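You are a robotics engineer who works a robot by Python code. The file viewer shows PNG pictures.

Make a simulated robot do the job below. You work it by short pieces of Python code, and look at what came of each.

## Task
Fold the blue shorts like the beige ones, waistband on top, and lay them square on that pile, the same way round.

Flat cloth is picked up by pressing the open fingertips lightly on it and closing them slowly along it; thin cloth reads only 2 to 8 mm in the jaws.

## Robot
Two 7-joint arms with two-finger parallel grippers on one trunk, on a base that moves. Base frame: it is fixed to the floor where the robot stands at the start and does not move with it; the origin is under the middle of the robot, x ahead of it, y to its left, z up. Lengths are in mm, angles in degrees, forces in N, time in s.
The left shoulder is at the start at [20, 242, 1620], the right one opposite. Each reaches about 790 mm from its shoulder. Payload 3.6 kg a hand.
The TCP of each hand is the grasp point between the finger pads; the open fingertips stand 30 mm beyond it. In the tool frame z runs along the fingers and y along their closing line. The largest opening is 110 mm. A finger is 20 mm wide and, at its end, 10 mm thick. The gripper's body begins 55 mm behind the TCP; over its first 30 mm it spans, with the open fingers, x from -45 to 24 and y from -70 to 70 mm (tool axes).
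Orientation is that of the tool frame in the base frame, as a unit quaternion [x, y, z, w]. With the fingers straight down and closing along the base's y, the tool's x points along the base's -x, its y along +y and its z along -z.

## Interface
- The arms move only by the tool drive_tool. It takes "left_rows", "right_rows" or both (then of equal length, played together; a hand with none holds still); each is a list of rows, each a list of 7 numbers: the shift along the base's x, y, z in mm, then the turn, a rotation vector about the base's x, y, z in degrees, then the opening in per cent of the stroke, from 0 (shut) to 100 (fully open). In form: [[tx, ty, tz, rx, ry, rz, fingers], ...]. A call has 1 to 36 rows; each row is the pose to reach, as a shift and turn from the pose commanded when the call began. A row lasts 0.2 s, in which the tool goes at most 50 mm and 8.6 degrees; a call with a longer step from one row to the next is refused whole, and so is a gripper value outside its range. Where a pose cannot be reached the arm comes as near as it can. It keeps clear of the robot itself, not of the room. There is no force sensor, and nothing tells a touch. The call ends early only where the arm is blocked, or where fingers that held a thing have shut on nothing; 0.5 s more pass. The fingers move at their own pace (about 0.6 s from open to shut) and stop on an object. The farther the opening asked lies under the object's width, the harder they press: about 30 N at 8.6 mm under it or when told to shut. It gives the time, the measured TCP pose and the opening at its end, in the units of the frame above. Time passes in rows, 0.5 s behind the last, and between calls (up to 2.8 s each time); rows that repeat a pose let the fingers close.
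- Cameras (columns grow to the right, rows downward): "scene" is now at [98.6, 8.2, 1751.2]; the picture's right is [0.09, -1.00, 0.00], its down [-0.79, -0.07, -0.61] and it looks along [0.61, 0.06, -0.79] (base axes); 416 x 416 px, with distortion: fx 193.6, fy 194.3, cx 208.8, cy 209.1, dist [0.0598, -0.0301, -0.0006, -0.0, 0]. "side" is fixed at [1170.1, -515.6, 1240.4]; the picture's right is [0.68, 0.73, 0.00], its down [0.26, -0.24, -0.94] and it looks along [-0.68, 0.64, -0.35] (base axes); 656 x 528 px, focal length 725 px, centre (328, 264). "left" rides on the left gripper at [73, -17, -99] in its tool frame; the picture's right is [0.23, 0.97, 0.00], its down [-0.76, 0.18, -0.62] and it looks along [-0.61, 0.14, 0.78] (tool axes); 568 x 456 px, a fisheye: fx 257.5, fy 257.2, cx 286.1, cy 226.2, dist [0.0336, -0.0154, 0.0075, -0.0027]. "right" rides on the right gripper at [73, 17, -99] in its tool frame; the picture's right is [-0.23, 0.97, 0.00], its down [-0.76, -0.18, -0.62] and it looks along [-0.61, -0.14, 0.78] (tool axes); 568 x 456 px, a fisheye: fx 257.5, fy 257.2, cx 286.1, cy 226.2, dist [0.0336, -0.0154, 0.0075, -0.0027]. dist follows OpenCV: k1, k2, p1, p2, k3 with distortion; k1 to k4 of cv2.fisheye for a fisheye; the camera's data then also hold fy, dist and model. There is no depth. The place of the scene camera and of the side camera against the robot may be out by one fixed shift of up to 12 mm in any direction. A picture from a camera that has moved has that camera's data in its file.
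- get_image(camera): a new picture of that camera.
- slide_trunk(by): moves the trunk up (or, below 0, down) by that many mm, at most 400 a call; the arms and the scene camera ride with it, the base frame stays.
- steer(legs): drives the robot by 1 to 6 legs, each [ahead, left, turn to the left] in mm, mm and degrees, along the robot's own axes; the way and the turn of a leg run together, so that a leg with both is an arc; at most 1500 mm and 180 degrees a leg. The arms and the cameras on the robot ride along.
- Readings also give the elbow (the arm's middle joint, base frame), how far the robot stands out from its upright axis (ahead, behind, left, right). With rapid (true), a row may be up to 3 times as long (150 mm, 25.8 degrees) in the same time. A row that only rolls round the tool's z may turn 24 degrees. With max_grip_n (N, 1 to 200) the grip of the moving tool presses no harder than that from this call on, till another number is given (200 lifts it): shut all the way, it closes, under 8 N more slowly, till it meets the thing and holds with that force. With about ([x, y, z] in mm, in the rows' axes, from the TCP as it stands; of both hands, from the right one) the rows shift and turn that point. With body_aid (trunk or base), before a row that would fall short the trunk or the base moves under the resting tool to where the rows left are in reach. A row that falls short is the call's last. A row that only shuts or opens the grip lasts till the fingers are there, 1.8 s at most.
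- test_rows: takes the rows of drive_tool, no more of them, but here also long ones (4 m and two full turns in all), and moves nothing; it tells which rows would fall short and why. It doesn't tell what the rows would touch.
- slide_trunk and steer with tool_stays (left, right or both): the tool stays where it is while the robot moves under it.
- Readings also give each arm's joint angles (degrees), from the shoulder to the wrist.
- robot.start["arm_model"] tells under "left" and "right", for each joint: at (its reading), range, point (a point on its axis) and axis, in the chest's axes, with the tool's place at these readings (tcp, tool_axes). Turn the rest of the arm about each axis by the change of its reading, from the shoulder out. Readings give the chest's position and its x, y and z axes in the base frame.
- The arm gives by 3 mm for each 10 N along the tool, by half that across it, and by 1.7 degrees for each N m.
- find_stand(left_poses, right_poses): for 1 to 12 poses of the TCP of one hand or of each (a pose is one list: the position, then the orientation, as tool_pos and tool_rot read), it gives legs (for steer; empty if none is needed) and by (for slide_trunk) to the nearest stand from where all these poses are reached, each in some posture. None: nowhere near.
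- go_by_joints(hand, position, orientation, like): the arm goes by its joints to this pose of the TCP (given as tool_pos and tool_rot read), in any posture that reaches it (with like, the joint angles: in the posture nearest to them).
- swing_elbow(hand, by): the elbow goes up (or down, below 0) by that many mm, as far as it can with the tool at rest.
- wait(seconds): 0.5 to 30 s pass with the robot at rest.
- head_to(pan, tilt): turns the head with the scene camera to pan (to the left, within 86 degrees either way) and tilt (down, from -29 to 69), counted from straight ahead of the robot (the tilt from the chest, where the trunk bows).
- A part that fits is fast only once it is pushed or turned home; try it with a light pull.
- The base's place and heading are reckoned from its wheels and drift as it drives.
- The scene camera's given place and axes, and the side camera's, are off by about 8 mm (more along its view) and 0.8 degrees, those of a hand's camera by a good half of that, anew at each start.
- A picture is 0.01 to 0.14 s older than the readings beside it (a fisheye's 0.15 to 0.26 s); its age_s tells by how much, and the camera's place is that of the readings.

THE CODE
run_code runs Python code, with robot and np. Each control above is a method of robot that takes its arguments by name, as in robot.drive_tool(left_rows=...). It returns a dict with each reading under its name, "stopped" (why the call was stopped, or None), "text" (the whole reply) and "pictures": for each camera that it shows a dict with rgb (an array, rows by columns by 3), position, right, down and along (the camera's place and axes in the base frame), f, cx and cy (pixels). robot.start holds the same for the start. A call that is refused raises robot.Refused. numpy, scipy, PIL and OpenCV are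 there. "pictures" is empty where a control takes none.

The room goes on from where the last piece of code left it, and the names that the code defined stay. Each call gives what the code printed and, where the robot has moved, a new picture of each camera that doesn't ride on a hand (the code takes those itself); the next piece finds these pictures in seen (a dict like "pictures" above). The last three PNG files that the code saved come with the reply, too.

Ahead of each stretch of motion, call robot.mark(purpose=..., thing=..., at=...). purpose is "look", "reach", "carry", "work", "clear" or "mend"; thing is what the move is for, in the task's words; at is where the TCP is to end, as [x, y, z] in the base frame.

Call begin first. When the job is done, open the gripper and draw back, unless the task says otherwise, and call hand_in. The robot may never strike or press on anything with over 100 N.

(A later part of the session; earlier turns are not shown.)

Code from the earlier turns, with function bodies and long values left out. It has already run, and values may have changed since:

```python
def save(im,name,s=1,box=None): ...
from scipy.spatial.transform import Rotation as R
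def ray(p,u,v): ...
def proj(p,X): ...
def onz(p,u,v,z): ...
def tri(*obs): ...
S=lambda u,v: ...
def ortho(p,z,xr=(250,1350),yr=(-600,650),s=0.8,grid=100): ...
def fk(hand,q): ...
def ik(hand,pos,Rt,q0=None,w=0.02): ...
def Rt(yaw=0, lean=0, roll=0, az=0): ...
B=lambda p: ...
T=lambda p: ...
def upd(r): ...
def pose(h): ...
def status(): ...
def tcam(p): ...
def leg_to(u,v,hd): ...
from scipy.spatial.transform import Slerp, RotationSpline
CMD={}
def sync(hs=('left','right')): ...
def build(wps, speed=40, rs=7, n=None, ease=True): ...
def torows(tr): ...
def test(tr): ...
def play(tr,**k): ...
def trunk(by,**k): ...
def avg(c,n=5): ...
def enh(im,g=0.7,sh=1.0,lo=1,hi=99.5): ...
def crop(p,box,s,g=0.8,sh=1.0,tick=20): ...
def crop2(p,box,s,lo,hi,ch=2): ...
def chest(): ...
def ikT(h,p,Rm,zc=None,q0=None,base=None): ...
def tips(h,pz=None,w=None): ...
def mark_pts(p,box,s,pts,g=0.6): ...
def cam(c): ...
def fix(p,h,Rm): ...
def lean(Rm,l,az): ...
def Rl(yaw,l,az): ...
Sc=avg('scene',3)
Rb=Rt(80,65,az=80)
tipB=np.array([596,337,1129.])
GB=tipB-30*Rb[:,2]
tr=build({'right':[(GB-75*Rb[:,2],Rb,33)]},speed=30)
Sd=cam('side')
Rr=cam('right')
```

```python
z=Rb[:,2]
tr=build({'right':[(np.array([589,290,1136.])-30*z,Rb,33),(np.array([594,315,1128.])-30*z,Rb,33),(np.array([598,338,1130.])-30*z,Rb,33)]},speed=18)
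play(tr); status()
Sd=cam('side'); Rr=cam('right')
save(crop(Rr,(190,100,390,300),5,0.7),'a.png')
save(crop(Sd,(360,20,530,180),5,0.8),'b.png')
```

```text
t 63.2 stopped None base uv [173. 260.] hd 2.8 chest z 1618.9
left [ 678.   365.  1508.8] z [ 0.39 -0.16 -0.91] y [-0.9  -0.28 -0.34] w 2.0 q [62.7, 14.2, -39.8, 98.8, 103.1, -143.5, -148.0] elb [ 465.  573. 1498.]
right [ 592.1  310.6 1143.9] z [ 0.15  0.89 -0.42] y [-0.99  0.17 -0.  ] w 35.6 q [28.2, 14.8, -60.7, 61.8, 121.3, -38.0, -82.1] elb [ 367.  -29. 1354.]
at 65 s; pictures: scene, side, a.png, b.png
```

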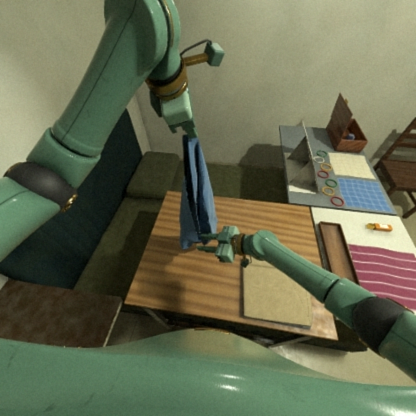

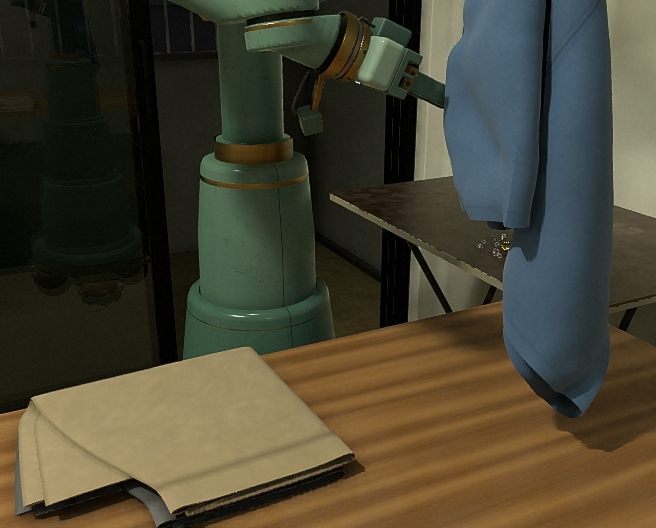

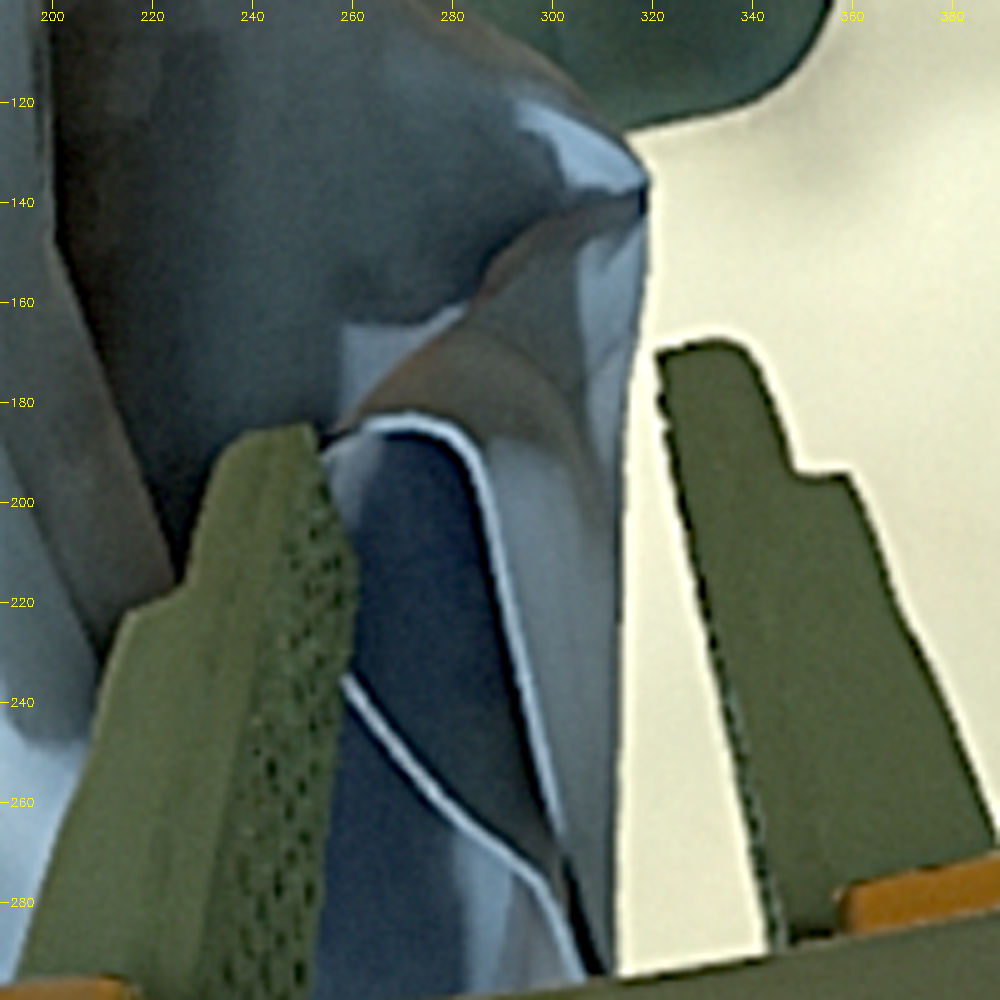

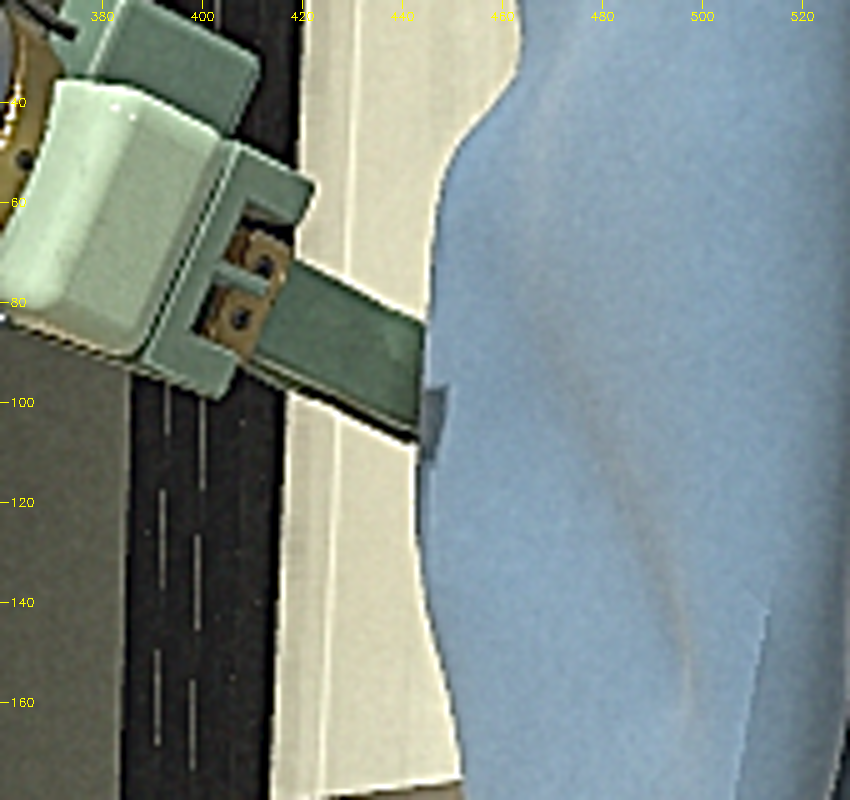

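```python
robot.mark(purpose='mend',thing='second waistband corner of the blue shorts',at=B(np.array([600,312,1130.])-30*z).tolist())
tr=build({'right':[(np.array([600,312,1130.])-30*z,Rb,48)]},speed=15)
play(tr); status()
Sd=cam('side'); Rr=cam('right')
save(crop(Rr,(190,100,390,300),5,0.7),'a.png')
save(crop(Sd,(360,20,530,180),5,0.8),'b.png')
```

```text
t 66.3 stopped None base uv [173. 260.] hd 2.8 chest z 1618.9
left [ 677.9  364.8 1508.8] z [ 0.39 -0.16 -0.91] y [-0.9  -0.28 -0.34] w 2.0 q [62.7, 14.2, -39.8, 98.8, 103.1, -143.5, -148.0] elb [ 465.  573. 1498.]
right [ 594.   284.9 1144.2] z [ 0.15  0.89 -0.42] y [-0.99  0.17  0.  ] w 52.5 q [27.2, 17.9, -58.8, 63.6, 122.8, -40.4, -82.6] elb [ 362.  -46. 1355.]
at 68 s; pictures: scene, side, a.png, b.png
```

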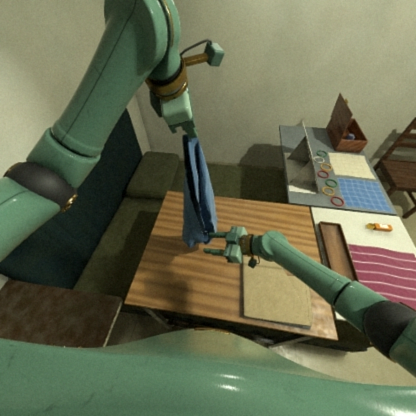

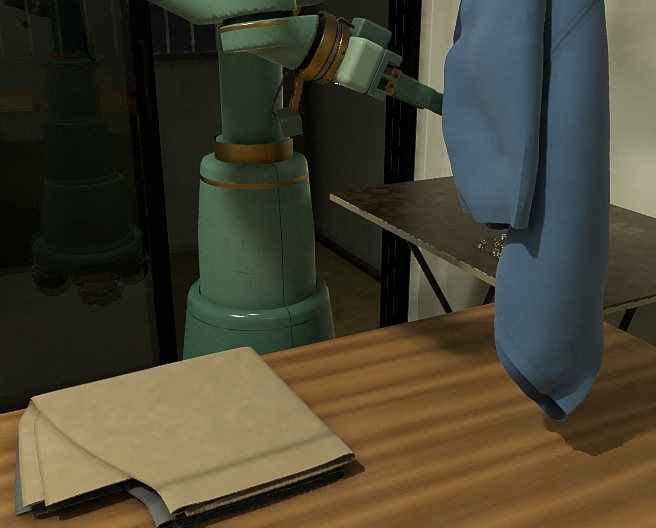

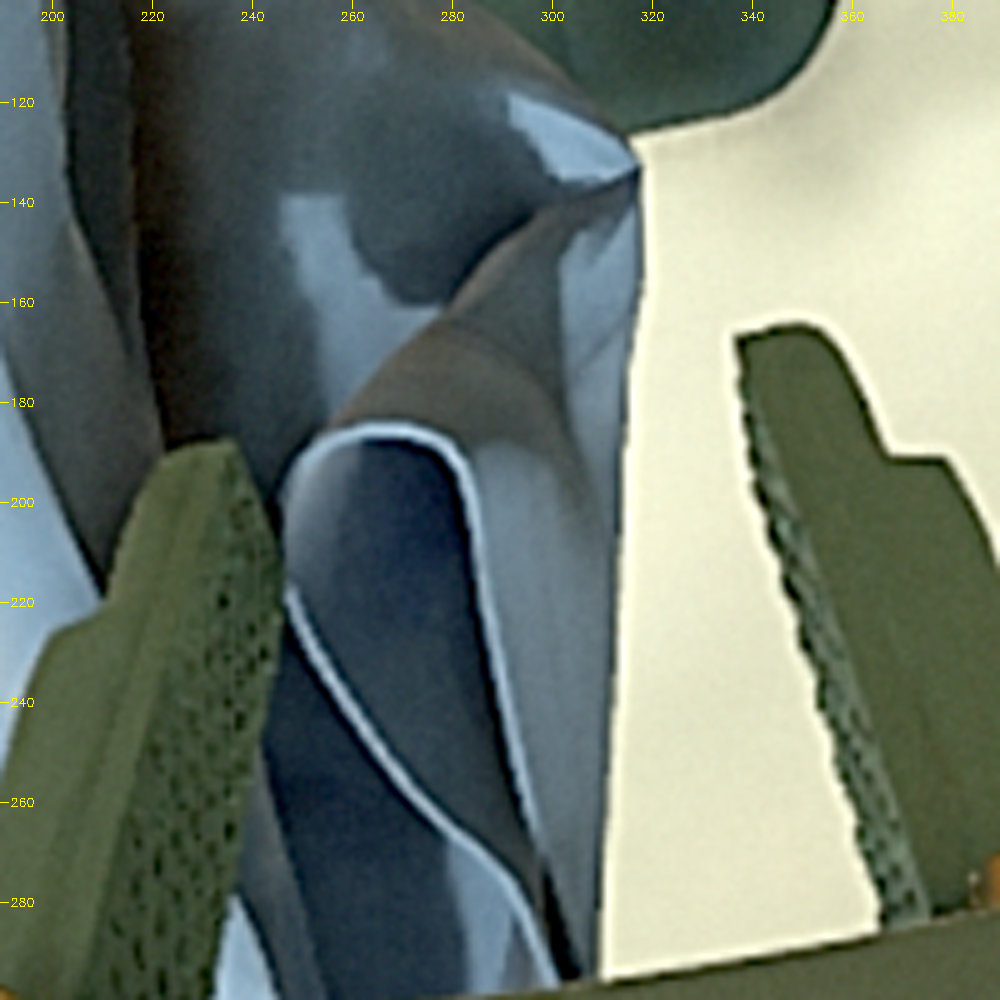

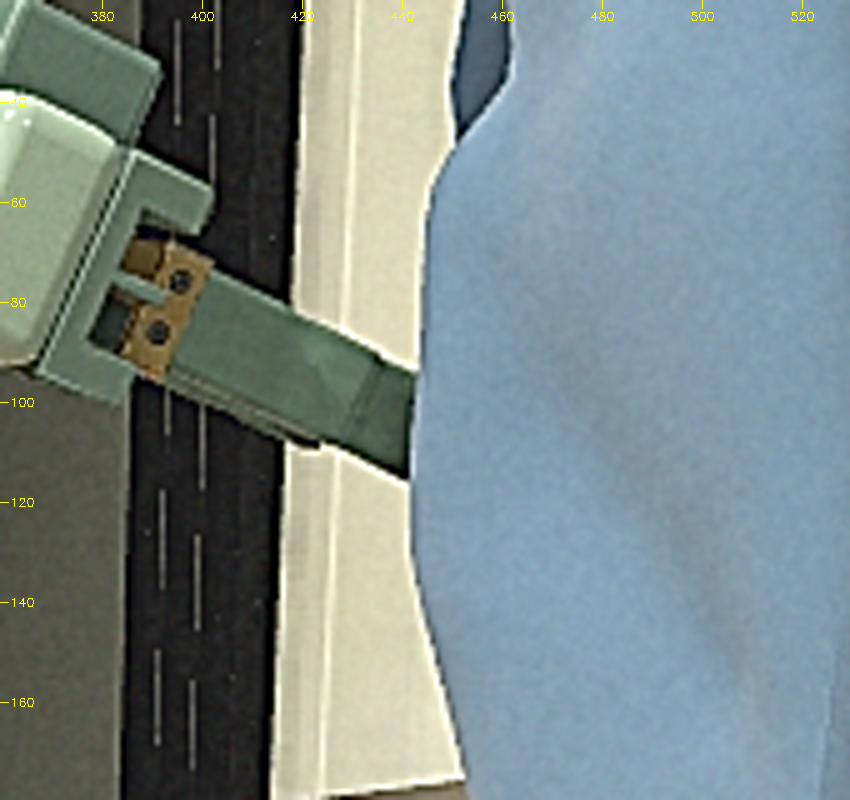

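```python
tr=build({'right':[(np.array([597,293,1123.])-30*z,Rb,48)]},speed=15)
play(tr); status()
Sd=cam('side'); Rr=cam('right')
save(crop(Rr,(190,100,390,300),5,0.7),'a.png')
save(crop(Sd,(360,20,530,180),5,0.8),'b.png')
```

```text
t 72.2 stopped None base uv [173. 260.] hd 2.8 chest z 1619.6
left [ 677.9  364.9 1508.7] z [ 0.39 -0.16 -0.91] y [-0.9  -0.28 -0.34] w 2.0 q [62.6, 14.2, -39.8, 98.8, 103.0, -143.5, -148.1] elb [ 465.  573. 1498.]
right [ 591.3  265.4 1137.3] z [ 0.15  0.89 -0.42] y [-0.99  0.17  0.  ] w 52.5 q [26.3, 19.8, -58.4, 63.4, 126.3, -41.8, -85.7] elb [ 357.  -57. 1356.]
at 73 s; pictures: scene, side, a.png, b.png
```

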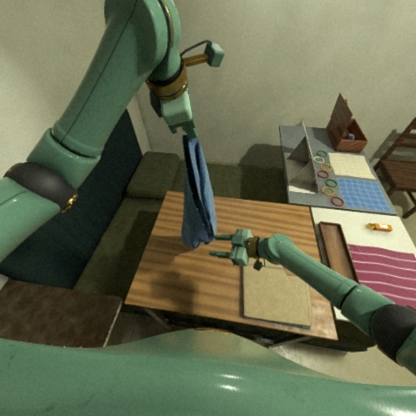

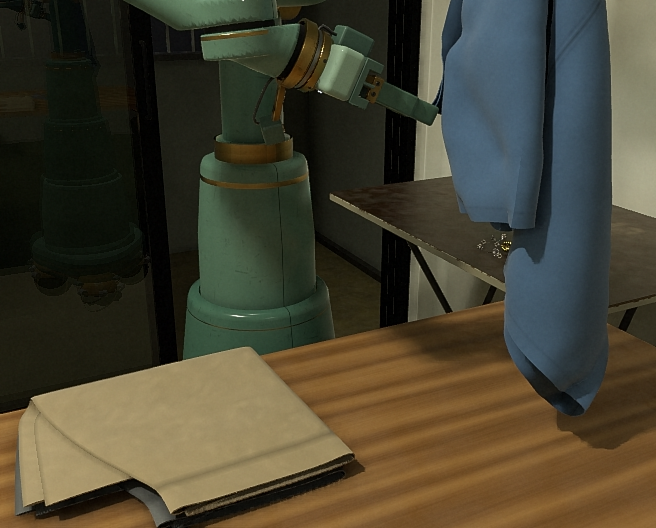

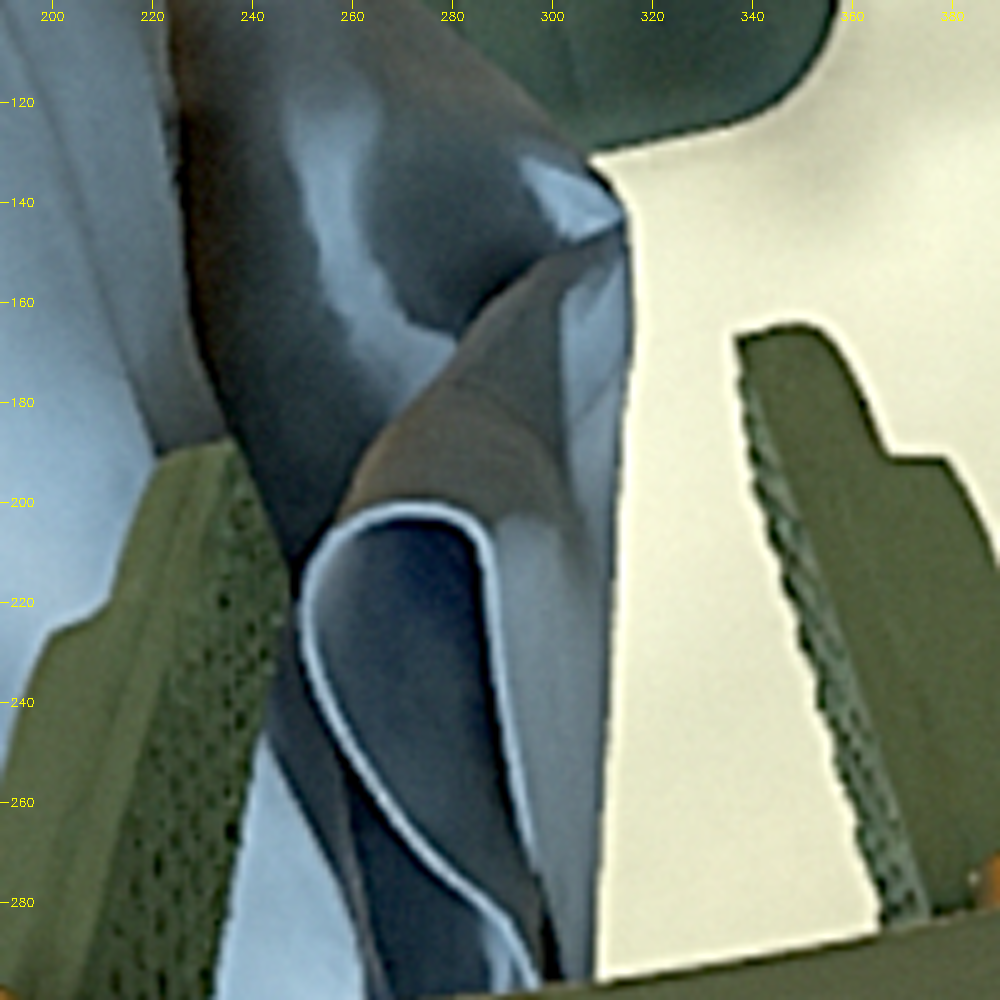

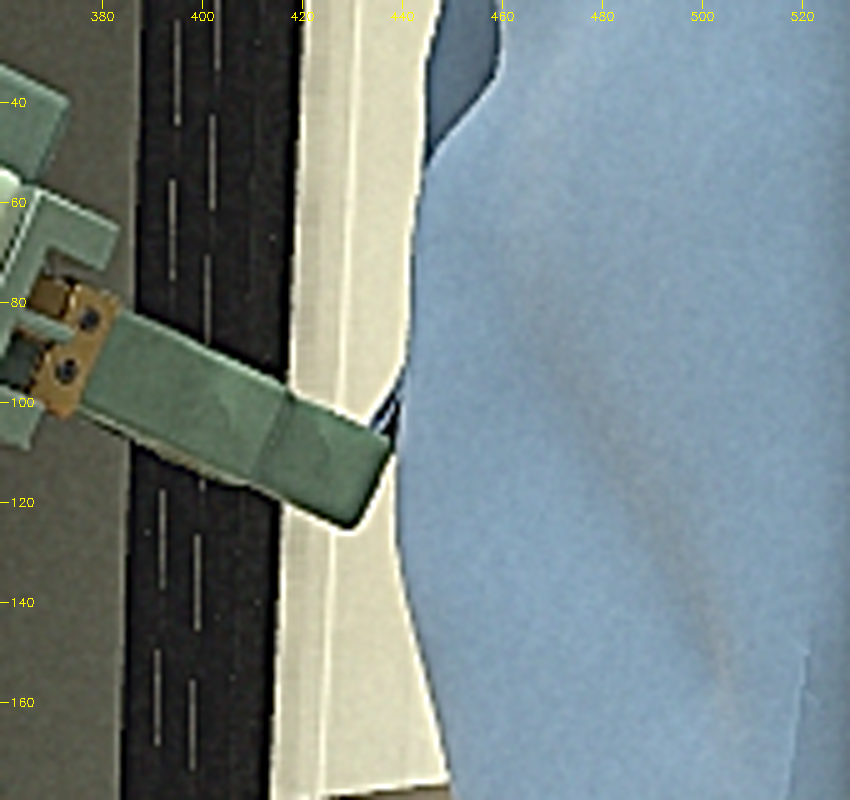

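```python
pz=pose('right')
def intool(p,u,v,d,pz):
    o,r_=ray(p,u,v); return (pz[1].T@(o+d*r_-pz[0])).round(1)
Ra=cam('right'); Sa=cam('side')
for nm,(u,v) in dict(bottom=(273,201),far=(250,222),near=(289,222),legA=(226,140),legB=(236,185),legC=(243,245),legD=(260,285),kink=(314,142)).items():
    print(nm,[tuple(intool(Ra,u,v,d,pz)) for d in(150,165,180,210)])
save(crop(Ra,(190,100,390,300),5,0.7),'a.png')
save(crop(Sa,(360,20,530,180),5,0.8),'b.png')
```

```text
bottom [(np.float64(-5.2), np.float64(-10.8), np.float64(31.9)), (np.float64(-12.9), np.float64(-13.4), np.float64(44.5)), (np.float64(-20.7), np.float64(-16.0), np.float64(57.1)), (np.float64(-36.1), np.float64(-21.1), np.float64(82.3))]
far [(np.float64(-11.2), np.float64(-25.9), np.float64(23.8)), (np.float64(-19.5), np.float64(-30.0), np.float64(35.6)), (np.float64(-27.8), np.float64(-34.1), np.float64(47.4)), (np.float64(-44.5), np.float64(-42.2), np.float64(71.0))]
near [(np.float64(-17.2), np.float64(-4.0), np.float64(25.0)), (np.float64(-26.1), np.float64(-5.9), np.float64(36.9)), (np.float64(-35.0), np.float64(-7.8), np.float64(48.8)), (np.float64(-52.9), np.float64(-11.7), np.float64(72.6))]
legA [(np.float64(33.5), np.float64(-28.8), np.float64(44.1)), (np.float64(29.7), np.float64(-33.2), np.float64(58.0)), (np.float64(25.8), np.float64(-37.5), np.float64(71.8)), (np.float64(18.1), np.float64(-46.3), np.float64(99.4))]
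legB [(np.float64(8.8), np.float64(-29.3), np.float64(34.5)), (np.float64(2.5), np.float64(-33.8), np.float64(47.4)), (np.float64(-3.8), np.float64(-38.2), np.float64(60.3)), (np.float64(-16.5), np.float64(-47.0), np.float64(86.0))]
legC [(np.float64(-19.8), np.float64(-32.0), np.float64(14.8)), (np.float64(-29.0), np.float64(-36.7), np.float64(25.7)), (np.float64(-38.2), np.float64(-41.4), np.float64(36.5)), (np.float64(-56.6), np.float64(-50.8), np.float64(58.3))]
legD [(np.float64(-38.3), np.float64(-26.1), np.float64(-1.2)), (np.float64(-49.4), np.float64(-30.2), np.float64(8.1)), (np.float64(-60.4), np.float64(-34.3), np.float64(17.4)), (np.float64(-82.5), np.float64(-42.5), np.float64(35.9))]
kink [(np.float64(19.7), np.float64(19.1), np.float64(46.4)), (np.float64(14.4), np.float64(19.5), np.float64(60.5)), (np.float64(9.2), np.float64(19.9), np.float64(74.5)), (np.float64(-1.3), np.float64(20.7), np.float64(102.6))]
at 73 s; pictures: a.png, b.png
```

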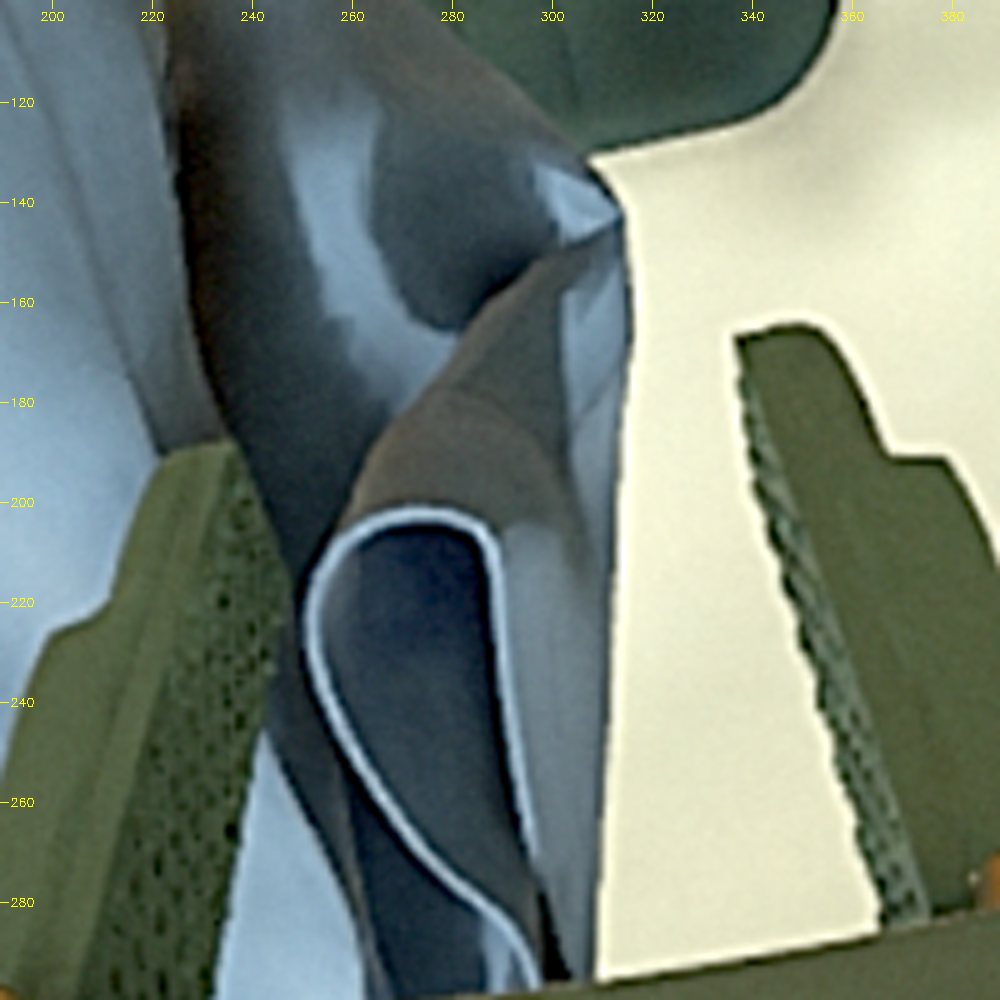

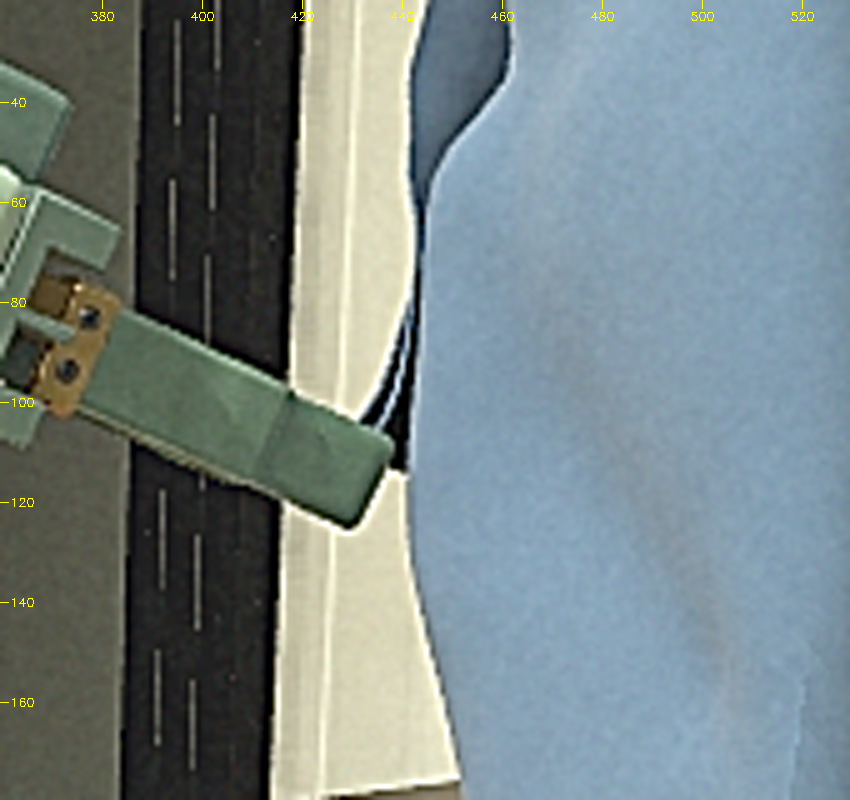

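```python
p0,Rm0=pz
def farpose(pt,az):
    Rm=Rt(az,65,az=az); X=p0+Rm0@np.array(pt,float); return (X-Rm@np.array([0,-29,30.]),Rm,48)
w=[farpose((3,-30.5,44),83),farpose((-8,-25,58),88),farpose((-24,-18,70),92)]
robot.mark(purpose='reach',thing='second waistband corner of the blue shorts',at=B(w[-1][0]).tolist())
tr=build({'right':w},speed=12,rs=3)
r=test(tr)
if 'every row' in r['text']:
    play(tr); status()
    Sd=cam('side'); Rr=cam('right')
    save(crop(Rr,(190,100,390,300),5,0.7),'a.png')
    save(crop(Sd,(360,20,530,180),5,0.8),'b.png')
```

```text
every row is in reach
t 74.9 stopped None base uv [173. 260.] hd 2.8 chest z 1619.6
left [ 677.9  364.9 1508.8] z [ 0.39 -0.16 -0.91] y [-0.9  -0.28 -0.34] w 2.0 q [62.6, 14.2, -39.8, 98.8, 103.0, -143.5, -148.1] elb [ 465.  573. 1498.]
right [ 592.2  306.4 1144.2] z [-0.03  0.9  -0.42] y [-1.   -0.04  0.  ] w 52.5 q [33.0, 11.0, -59.6, 50.5, 129.9, -56.6, -86.5] elb [ 390.   -8. 1367.]
at 76 s; pictures: scene, side, a.png, b.png
```

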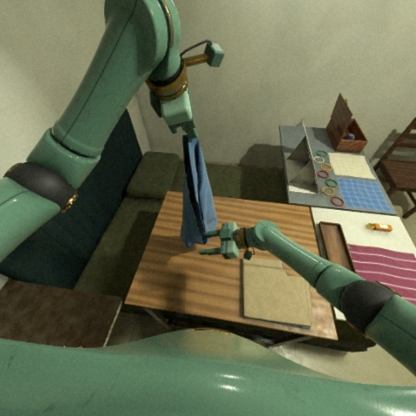

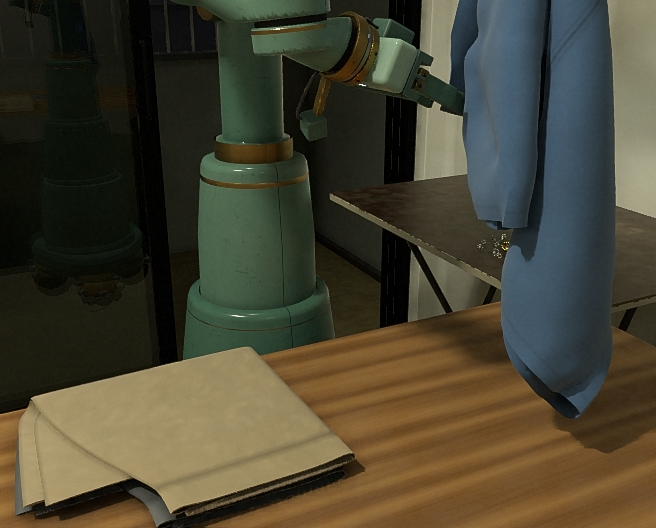

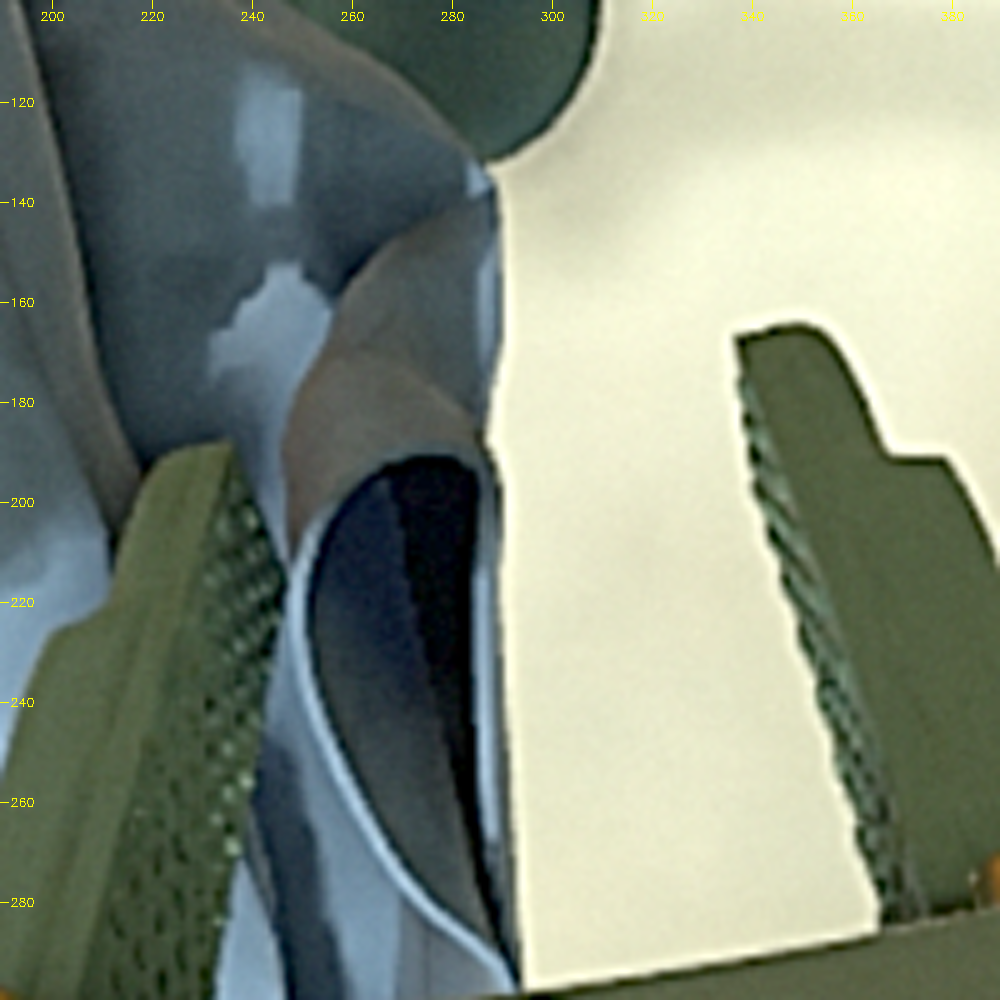

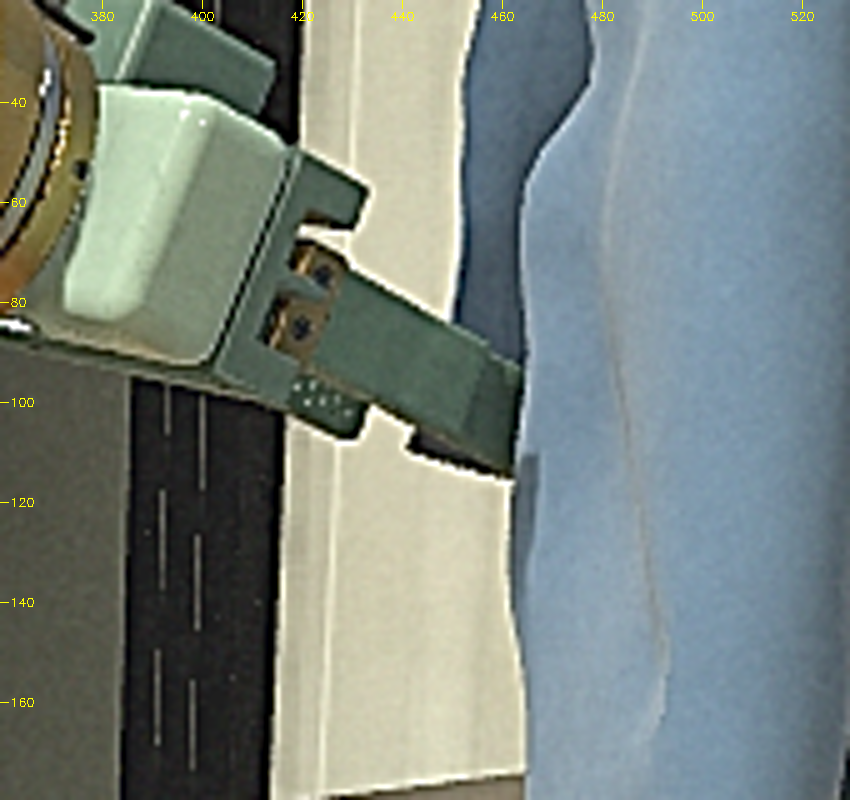

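```python
Sd=cam('side'); Rr=cam('right'); pz=pose('right')
save(crop(Rr,(190,100,390,300),5,0.7),'a.png')
save(crop(Sd,(400,50,500,150),8,0.8,tick=10),'b.png')
X,e=tri((Rr,273,190),(Sd,441,109-8)); print(X,e,pz[1].T@(X-pz[0]))
save(crop(avg('scene',3),(170,200,260,270),10,0.7,tick=10),'c.png')
```

```text
[ 597.2  313.9 1127.6] [0.6, 0.6] [11.92462149 -5.27969803 13.65067355]
at 76 s; pictures: a.png, b.png, c.png
```

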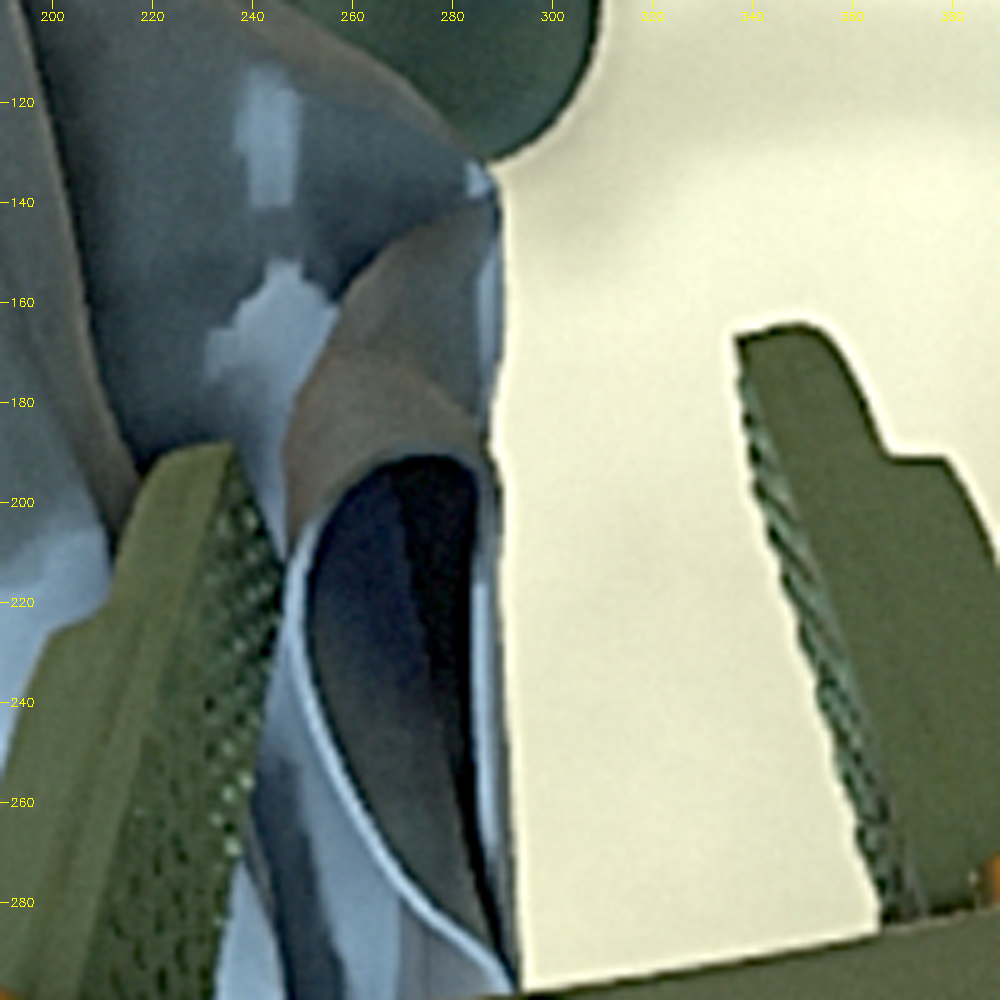

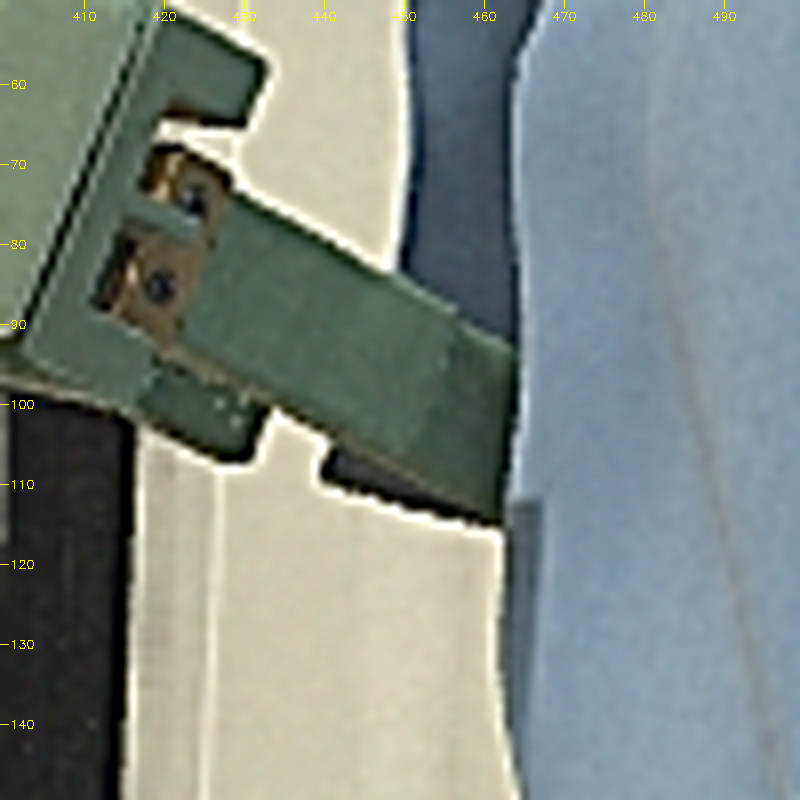

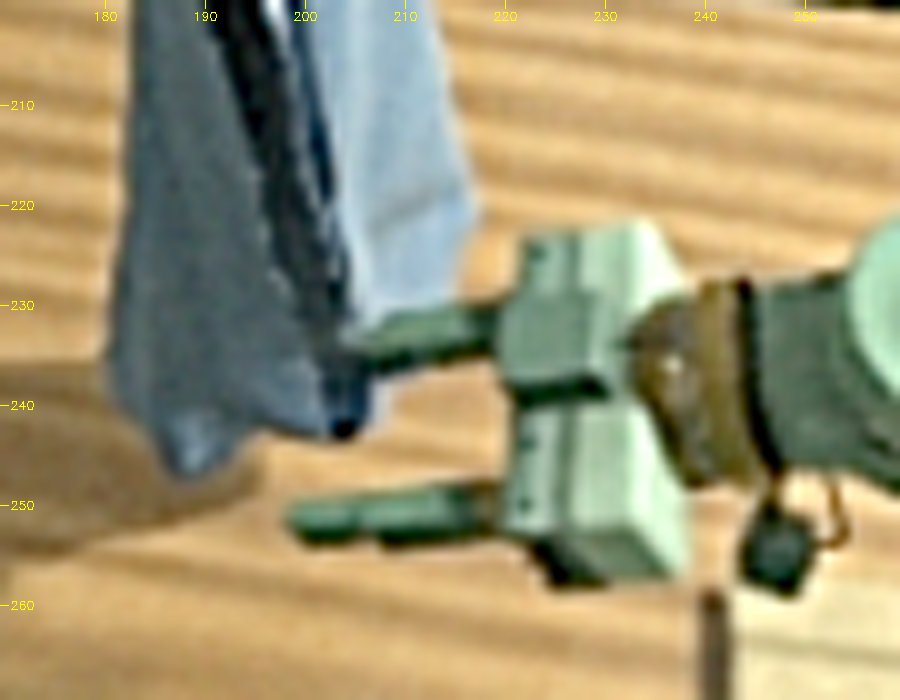

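```python
p1,Rm1,_=CMD['right']
tr={'right':[(p1+Rm1@np.array([3*s,-3*s,8*s]),Rm1,g) for s,g in[(0,38),(0.3,28),(0.7,20),(1,12),(1,0),(1,0)]]}
play(tr); status()
Sd=cam('side'); Rr=cam('right')
save(crop(Rr,(190,100,390,300),5,0.7),'a.png')
save(crop(Sd,(380,30,520,170),6,0.8,tick=10),'b.png')
```

```text
t 78.2 stopped None base uv [173. 260.] hd 2.8 chest z 1619.6
left [ 677.9  365.  1508.7] z [ 0.39 -0.16 -0.91] y [-0.9  -0.28 -0.34] w 2.0 q [62.6, 14.2, -39.8, 98.8, 103.0, -143.5, -148.1] elb [ 465.  573. 1498.]
right [ 595.3  312.6 1137.6] z [-0.03  0.91 -0.42] y [-1.   -0.04 -0.  ] w 3.0 q [33.4, 8.3, -58.4, 45.7, 130.7, -58.0, -89.0] elb [ 391.    6. 1367.]
at 80 s; pictures: scene, side, a.png, b.png
```

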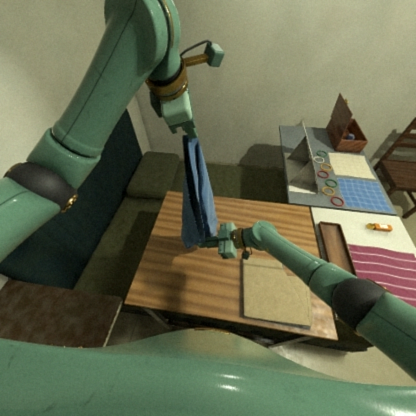

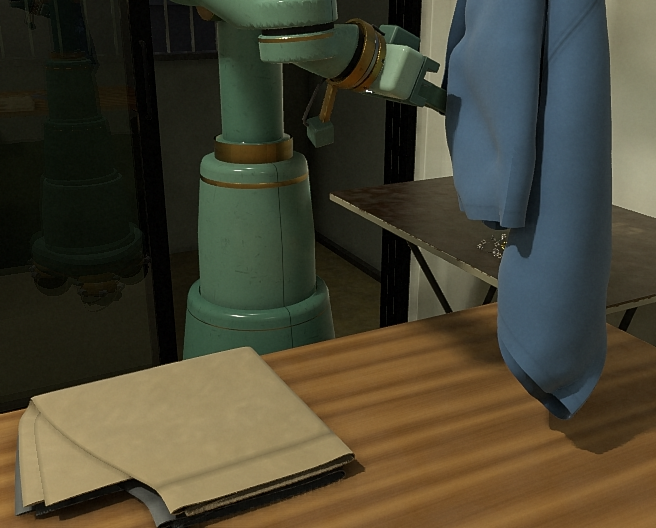

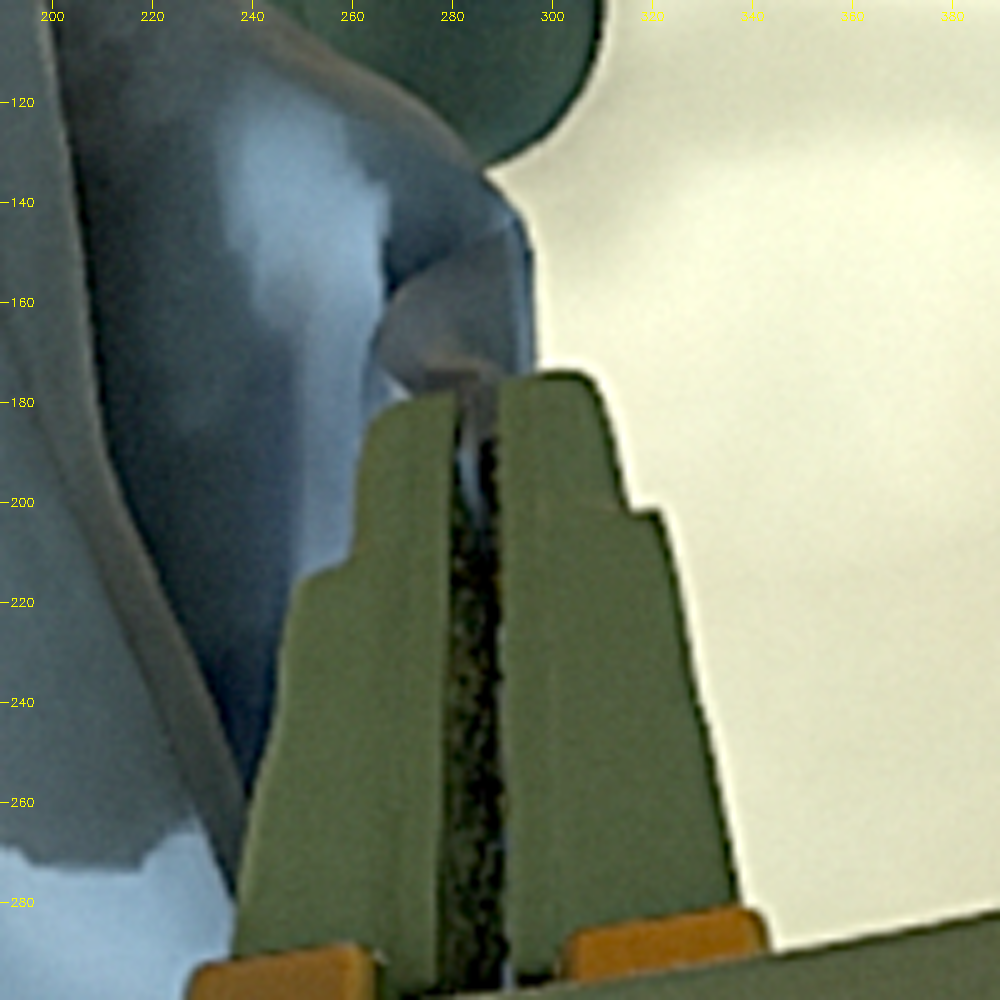

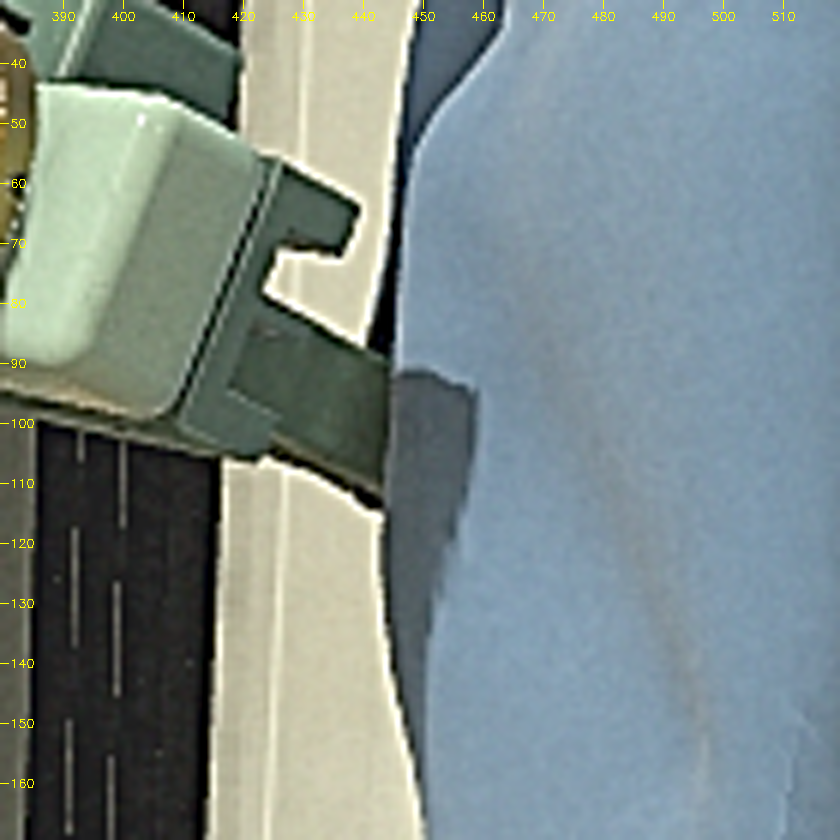

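```python
def tipof(h): return CMD[h][0]+30*CMD[h][1][:,2]
def at_tip(tp,Rm,g): return (np.array(tp,float)-30*Rm[:,2],Rm,g)
A0=tipof('left'); B0=tipof('right'); d0=B0-A0; print(np.linalg.norm(d0))
m0=(A0+B0)/2; m1=np.array([720,370,1340.])
u0=d0/np.linalg.norm(d0); u1=np.array([0,-1.,0]); ang=np.arccos(u0@u1)
RRe=lean(Rt(90,5,az=90),35,0); slr=Slerp([0,1],R.from_matrix([CMD['right'][1],RRe]))
wl=[];wr=[]
for s in np.linspace(0,1,7)[1:]:
    dv=(np.sin((1-s)*ang)*u0+np.sin(s*ang)*u1)/np.sin(ang); Ln=np.linalg.norm(d0)*(1-s)+350*s-8*np.sin(np.pi*s)
    m=m0+(m1-m0)*s
    Rm=lean(Rt(-255+165*s,10*s,az=-90),25+10*s,-22*(1-s))
    wl.append(at_tip(m-dv*Ln/2,Rm,0)); wr.append(at_tip(m+dv*Ln/2,slr(s).as_matrix(),0))
robot.mark(purpose='work',thing='blue shorts: spread by the waistband',at=B(wr[-1][0]).tolist())
tr=build({'left':wl,'right':wr},speed=30,rs=7); print(len(tr['left']))
r=test(tr)
```

```text
369.50473351846057
25
every row is in reach
at 80 s; pictures: scene, side
```

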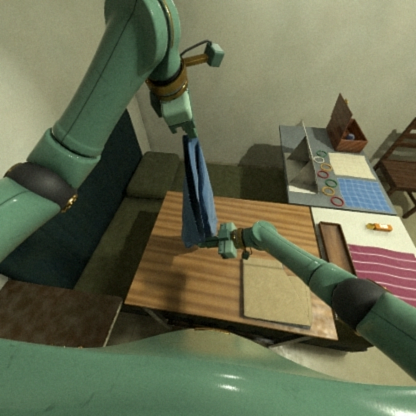

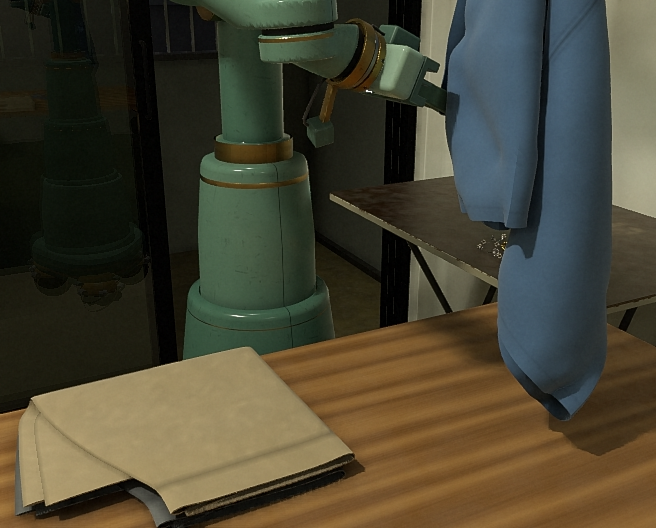

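```python
play(tr); status()
Sd=cam('side'); Sc=avg('scene',3); L=cam('left'); Rr=cam('right')
save(crop(Sc,(90,80,330,280),4.5,0.7,tick=20),'a.png'); save(enh(L['rgb']),'b.png',1.6); save(enh(Rr['rgb']),'c.png',1.6)
```

```text
t 85.4 stopped None base uv [173. 260.] hd 2.8 chest z 1619.3
left [ 702.6  549.5 1366.2] z [ 0.56 -0.17 -0.81] y [ 0.82 -0.    0.57] w 2.0 q [29.3, 23.9, -11.0, 100.4, 66.8, -105.9, -44.7] elb [ 345.  631. 1383.]
right [ 702.   192.4 1366.2] z [ 0.57  0.08 -0.82] y [-0.82 -0.   -0.57] w 3.0 q [71.6, 28.6, -84.2, 100.6, 67.8, -90.7, 13.1] elb [ 486.  -92. 1531.]
at 89 s; pictures: scene, side, a.png, b.png, c.png
```

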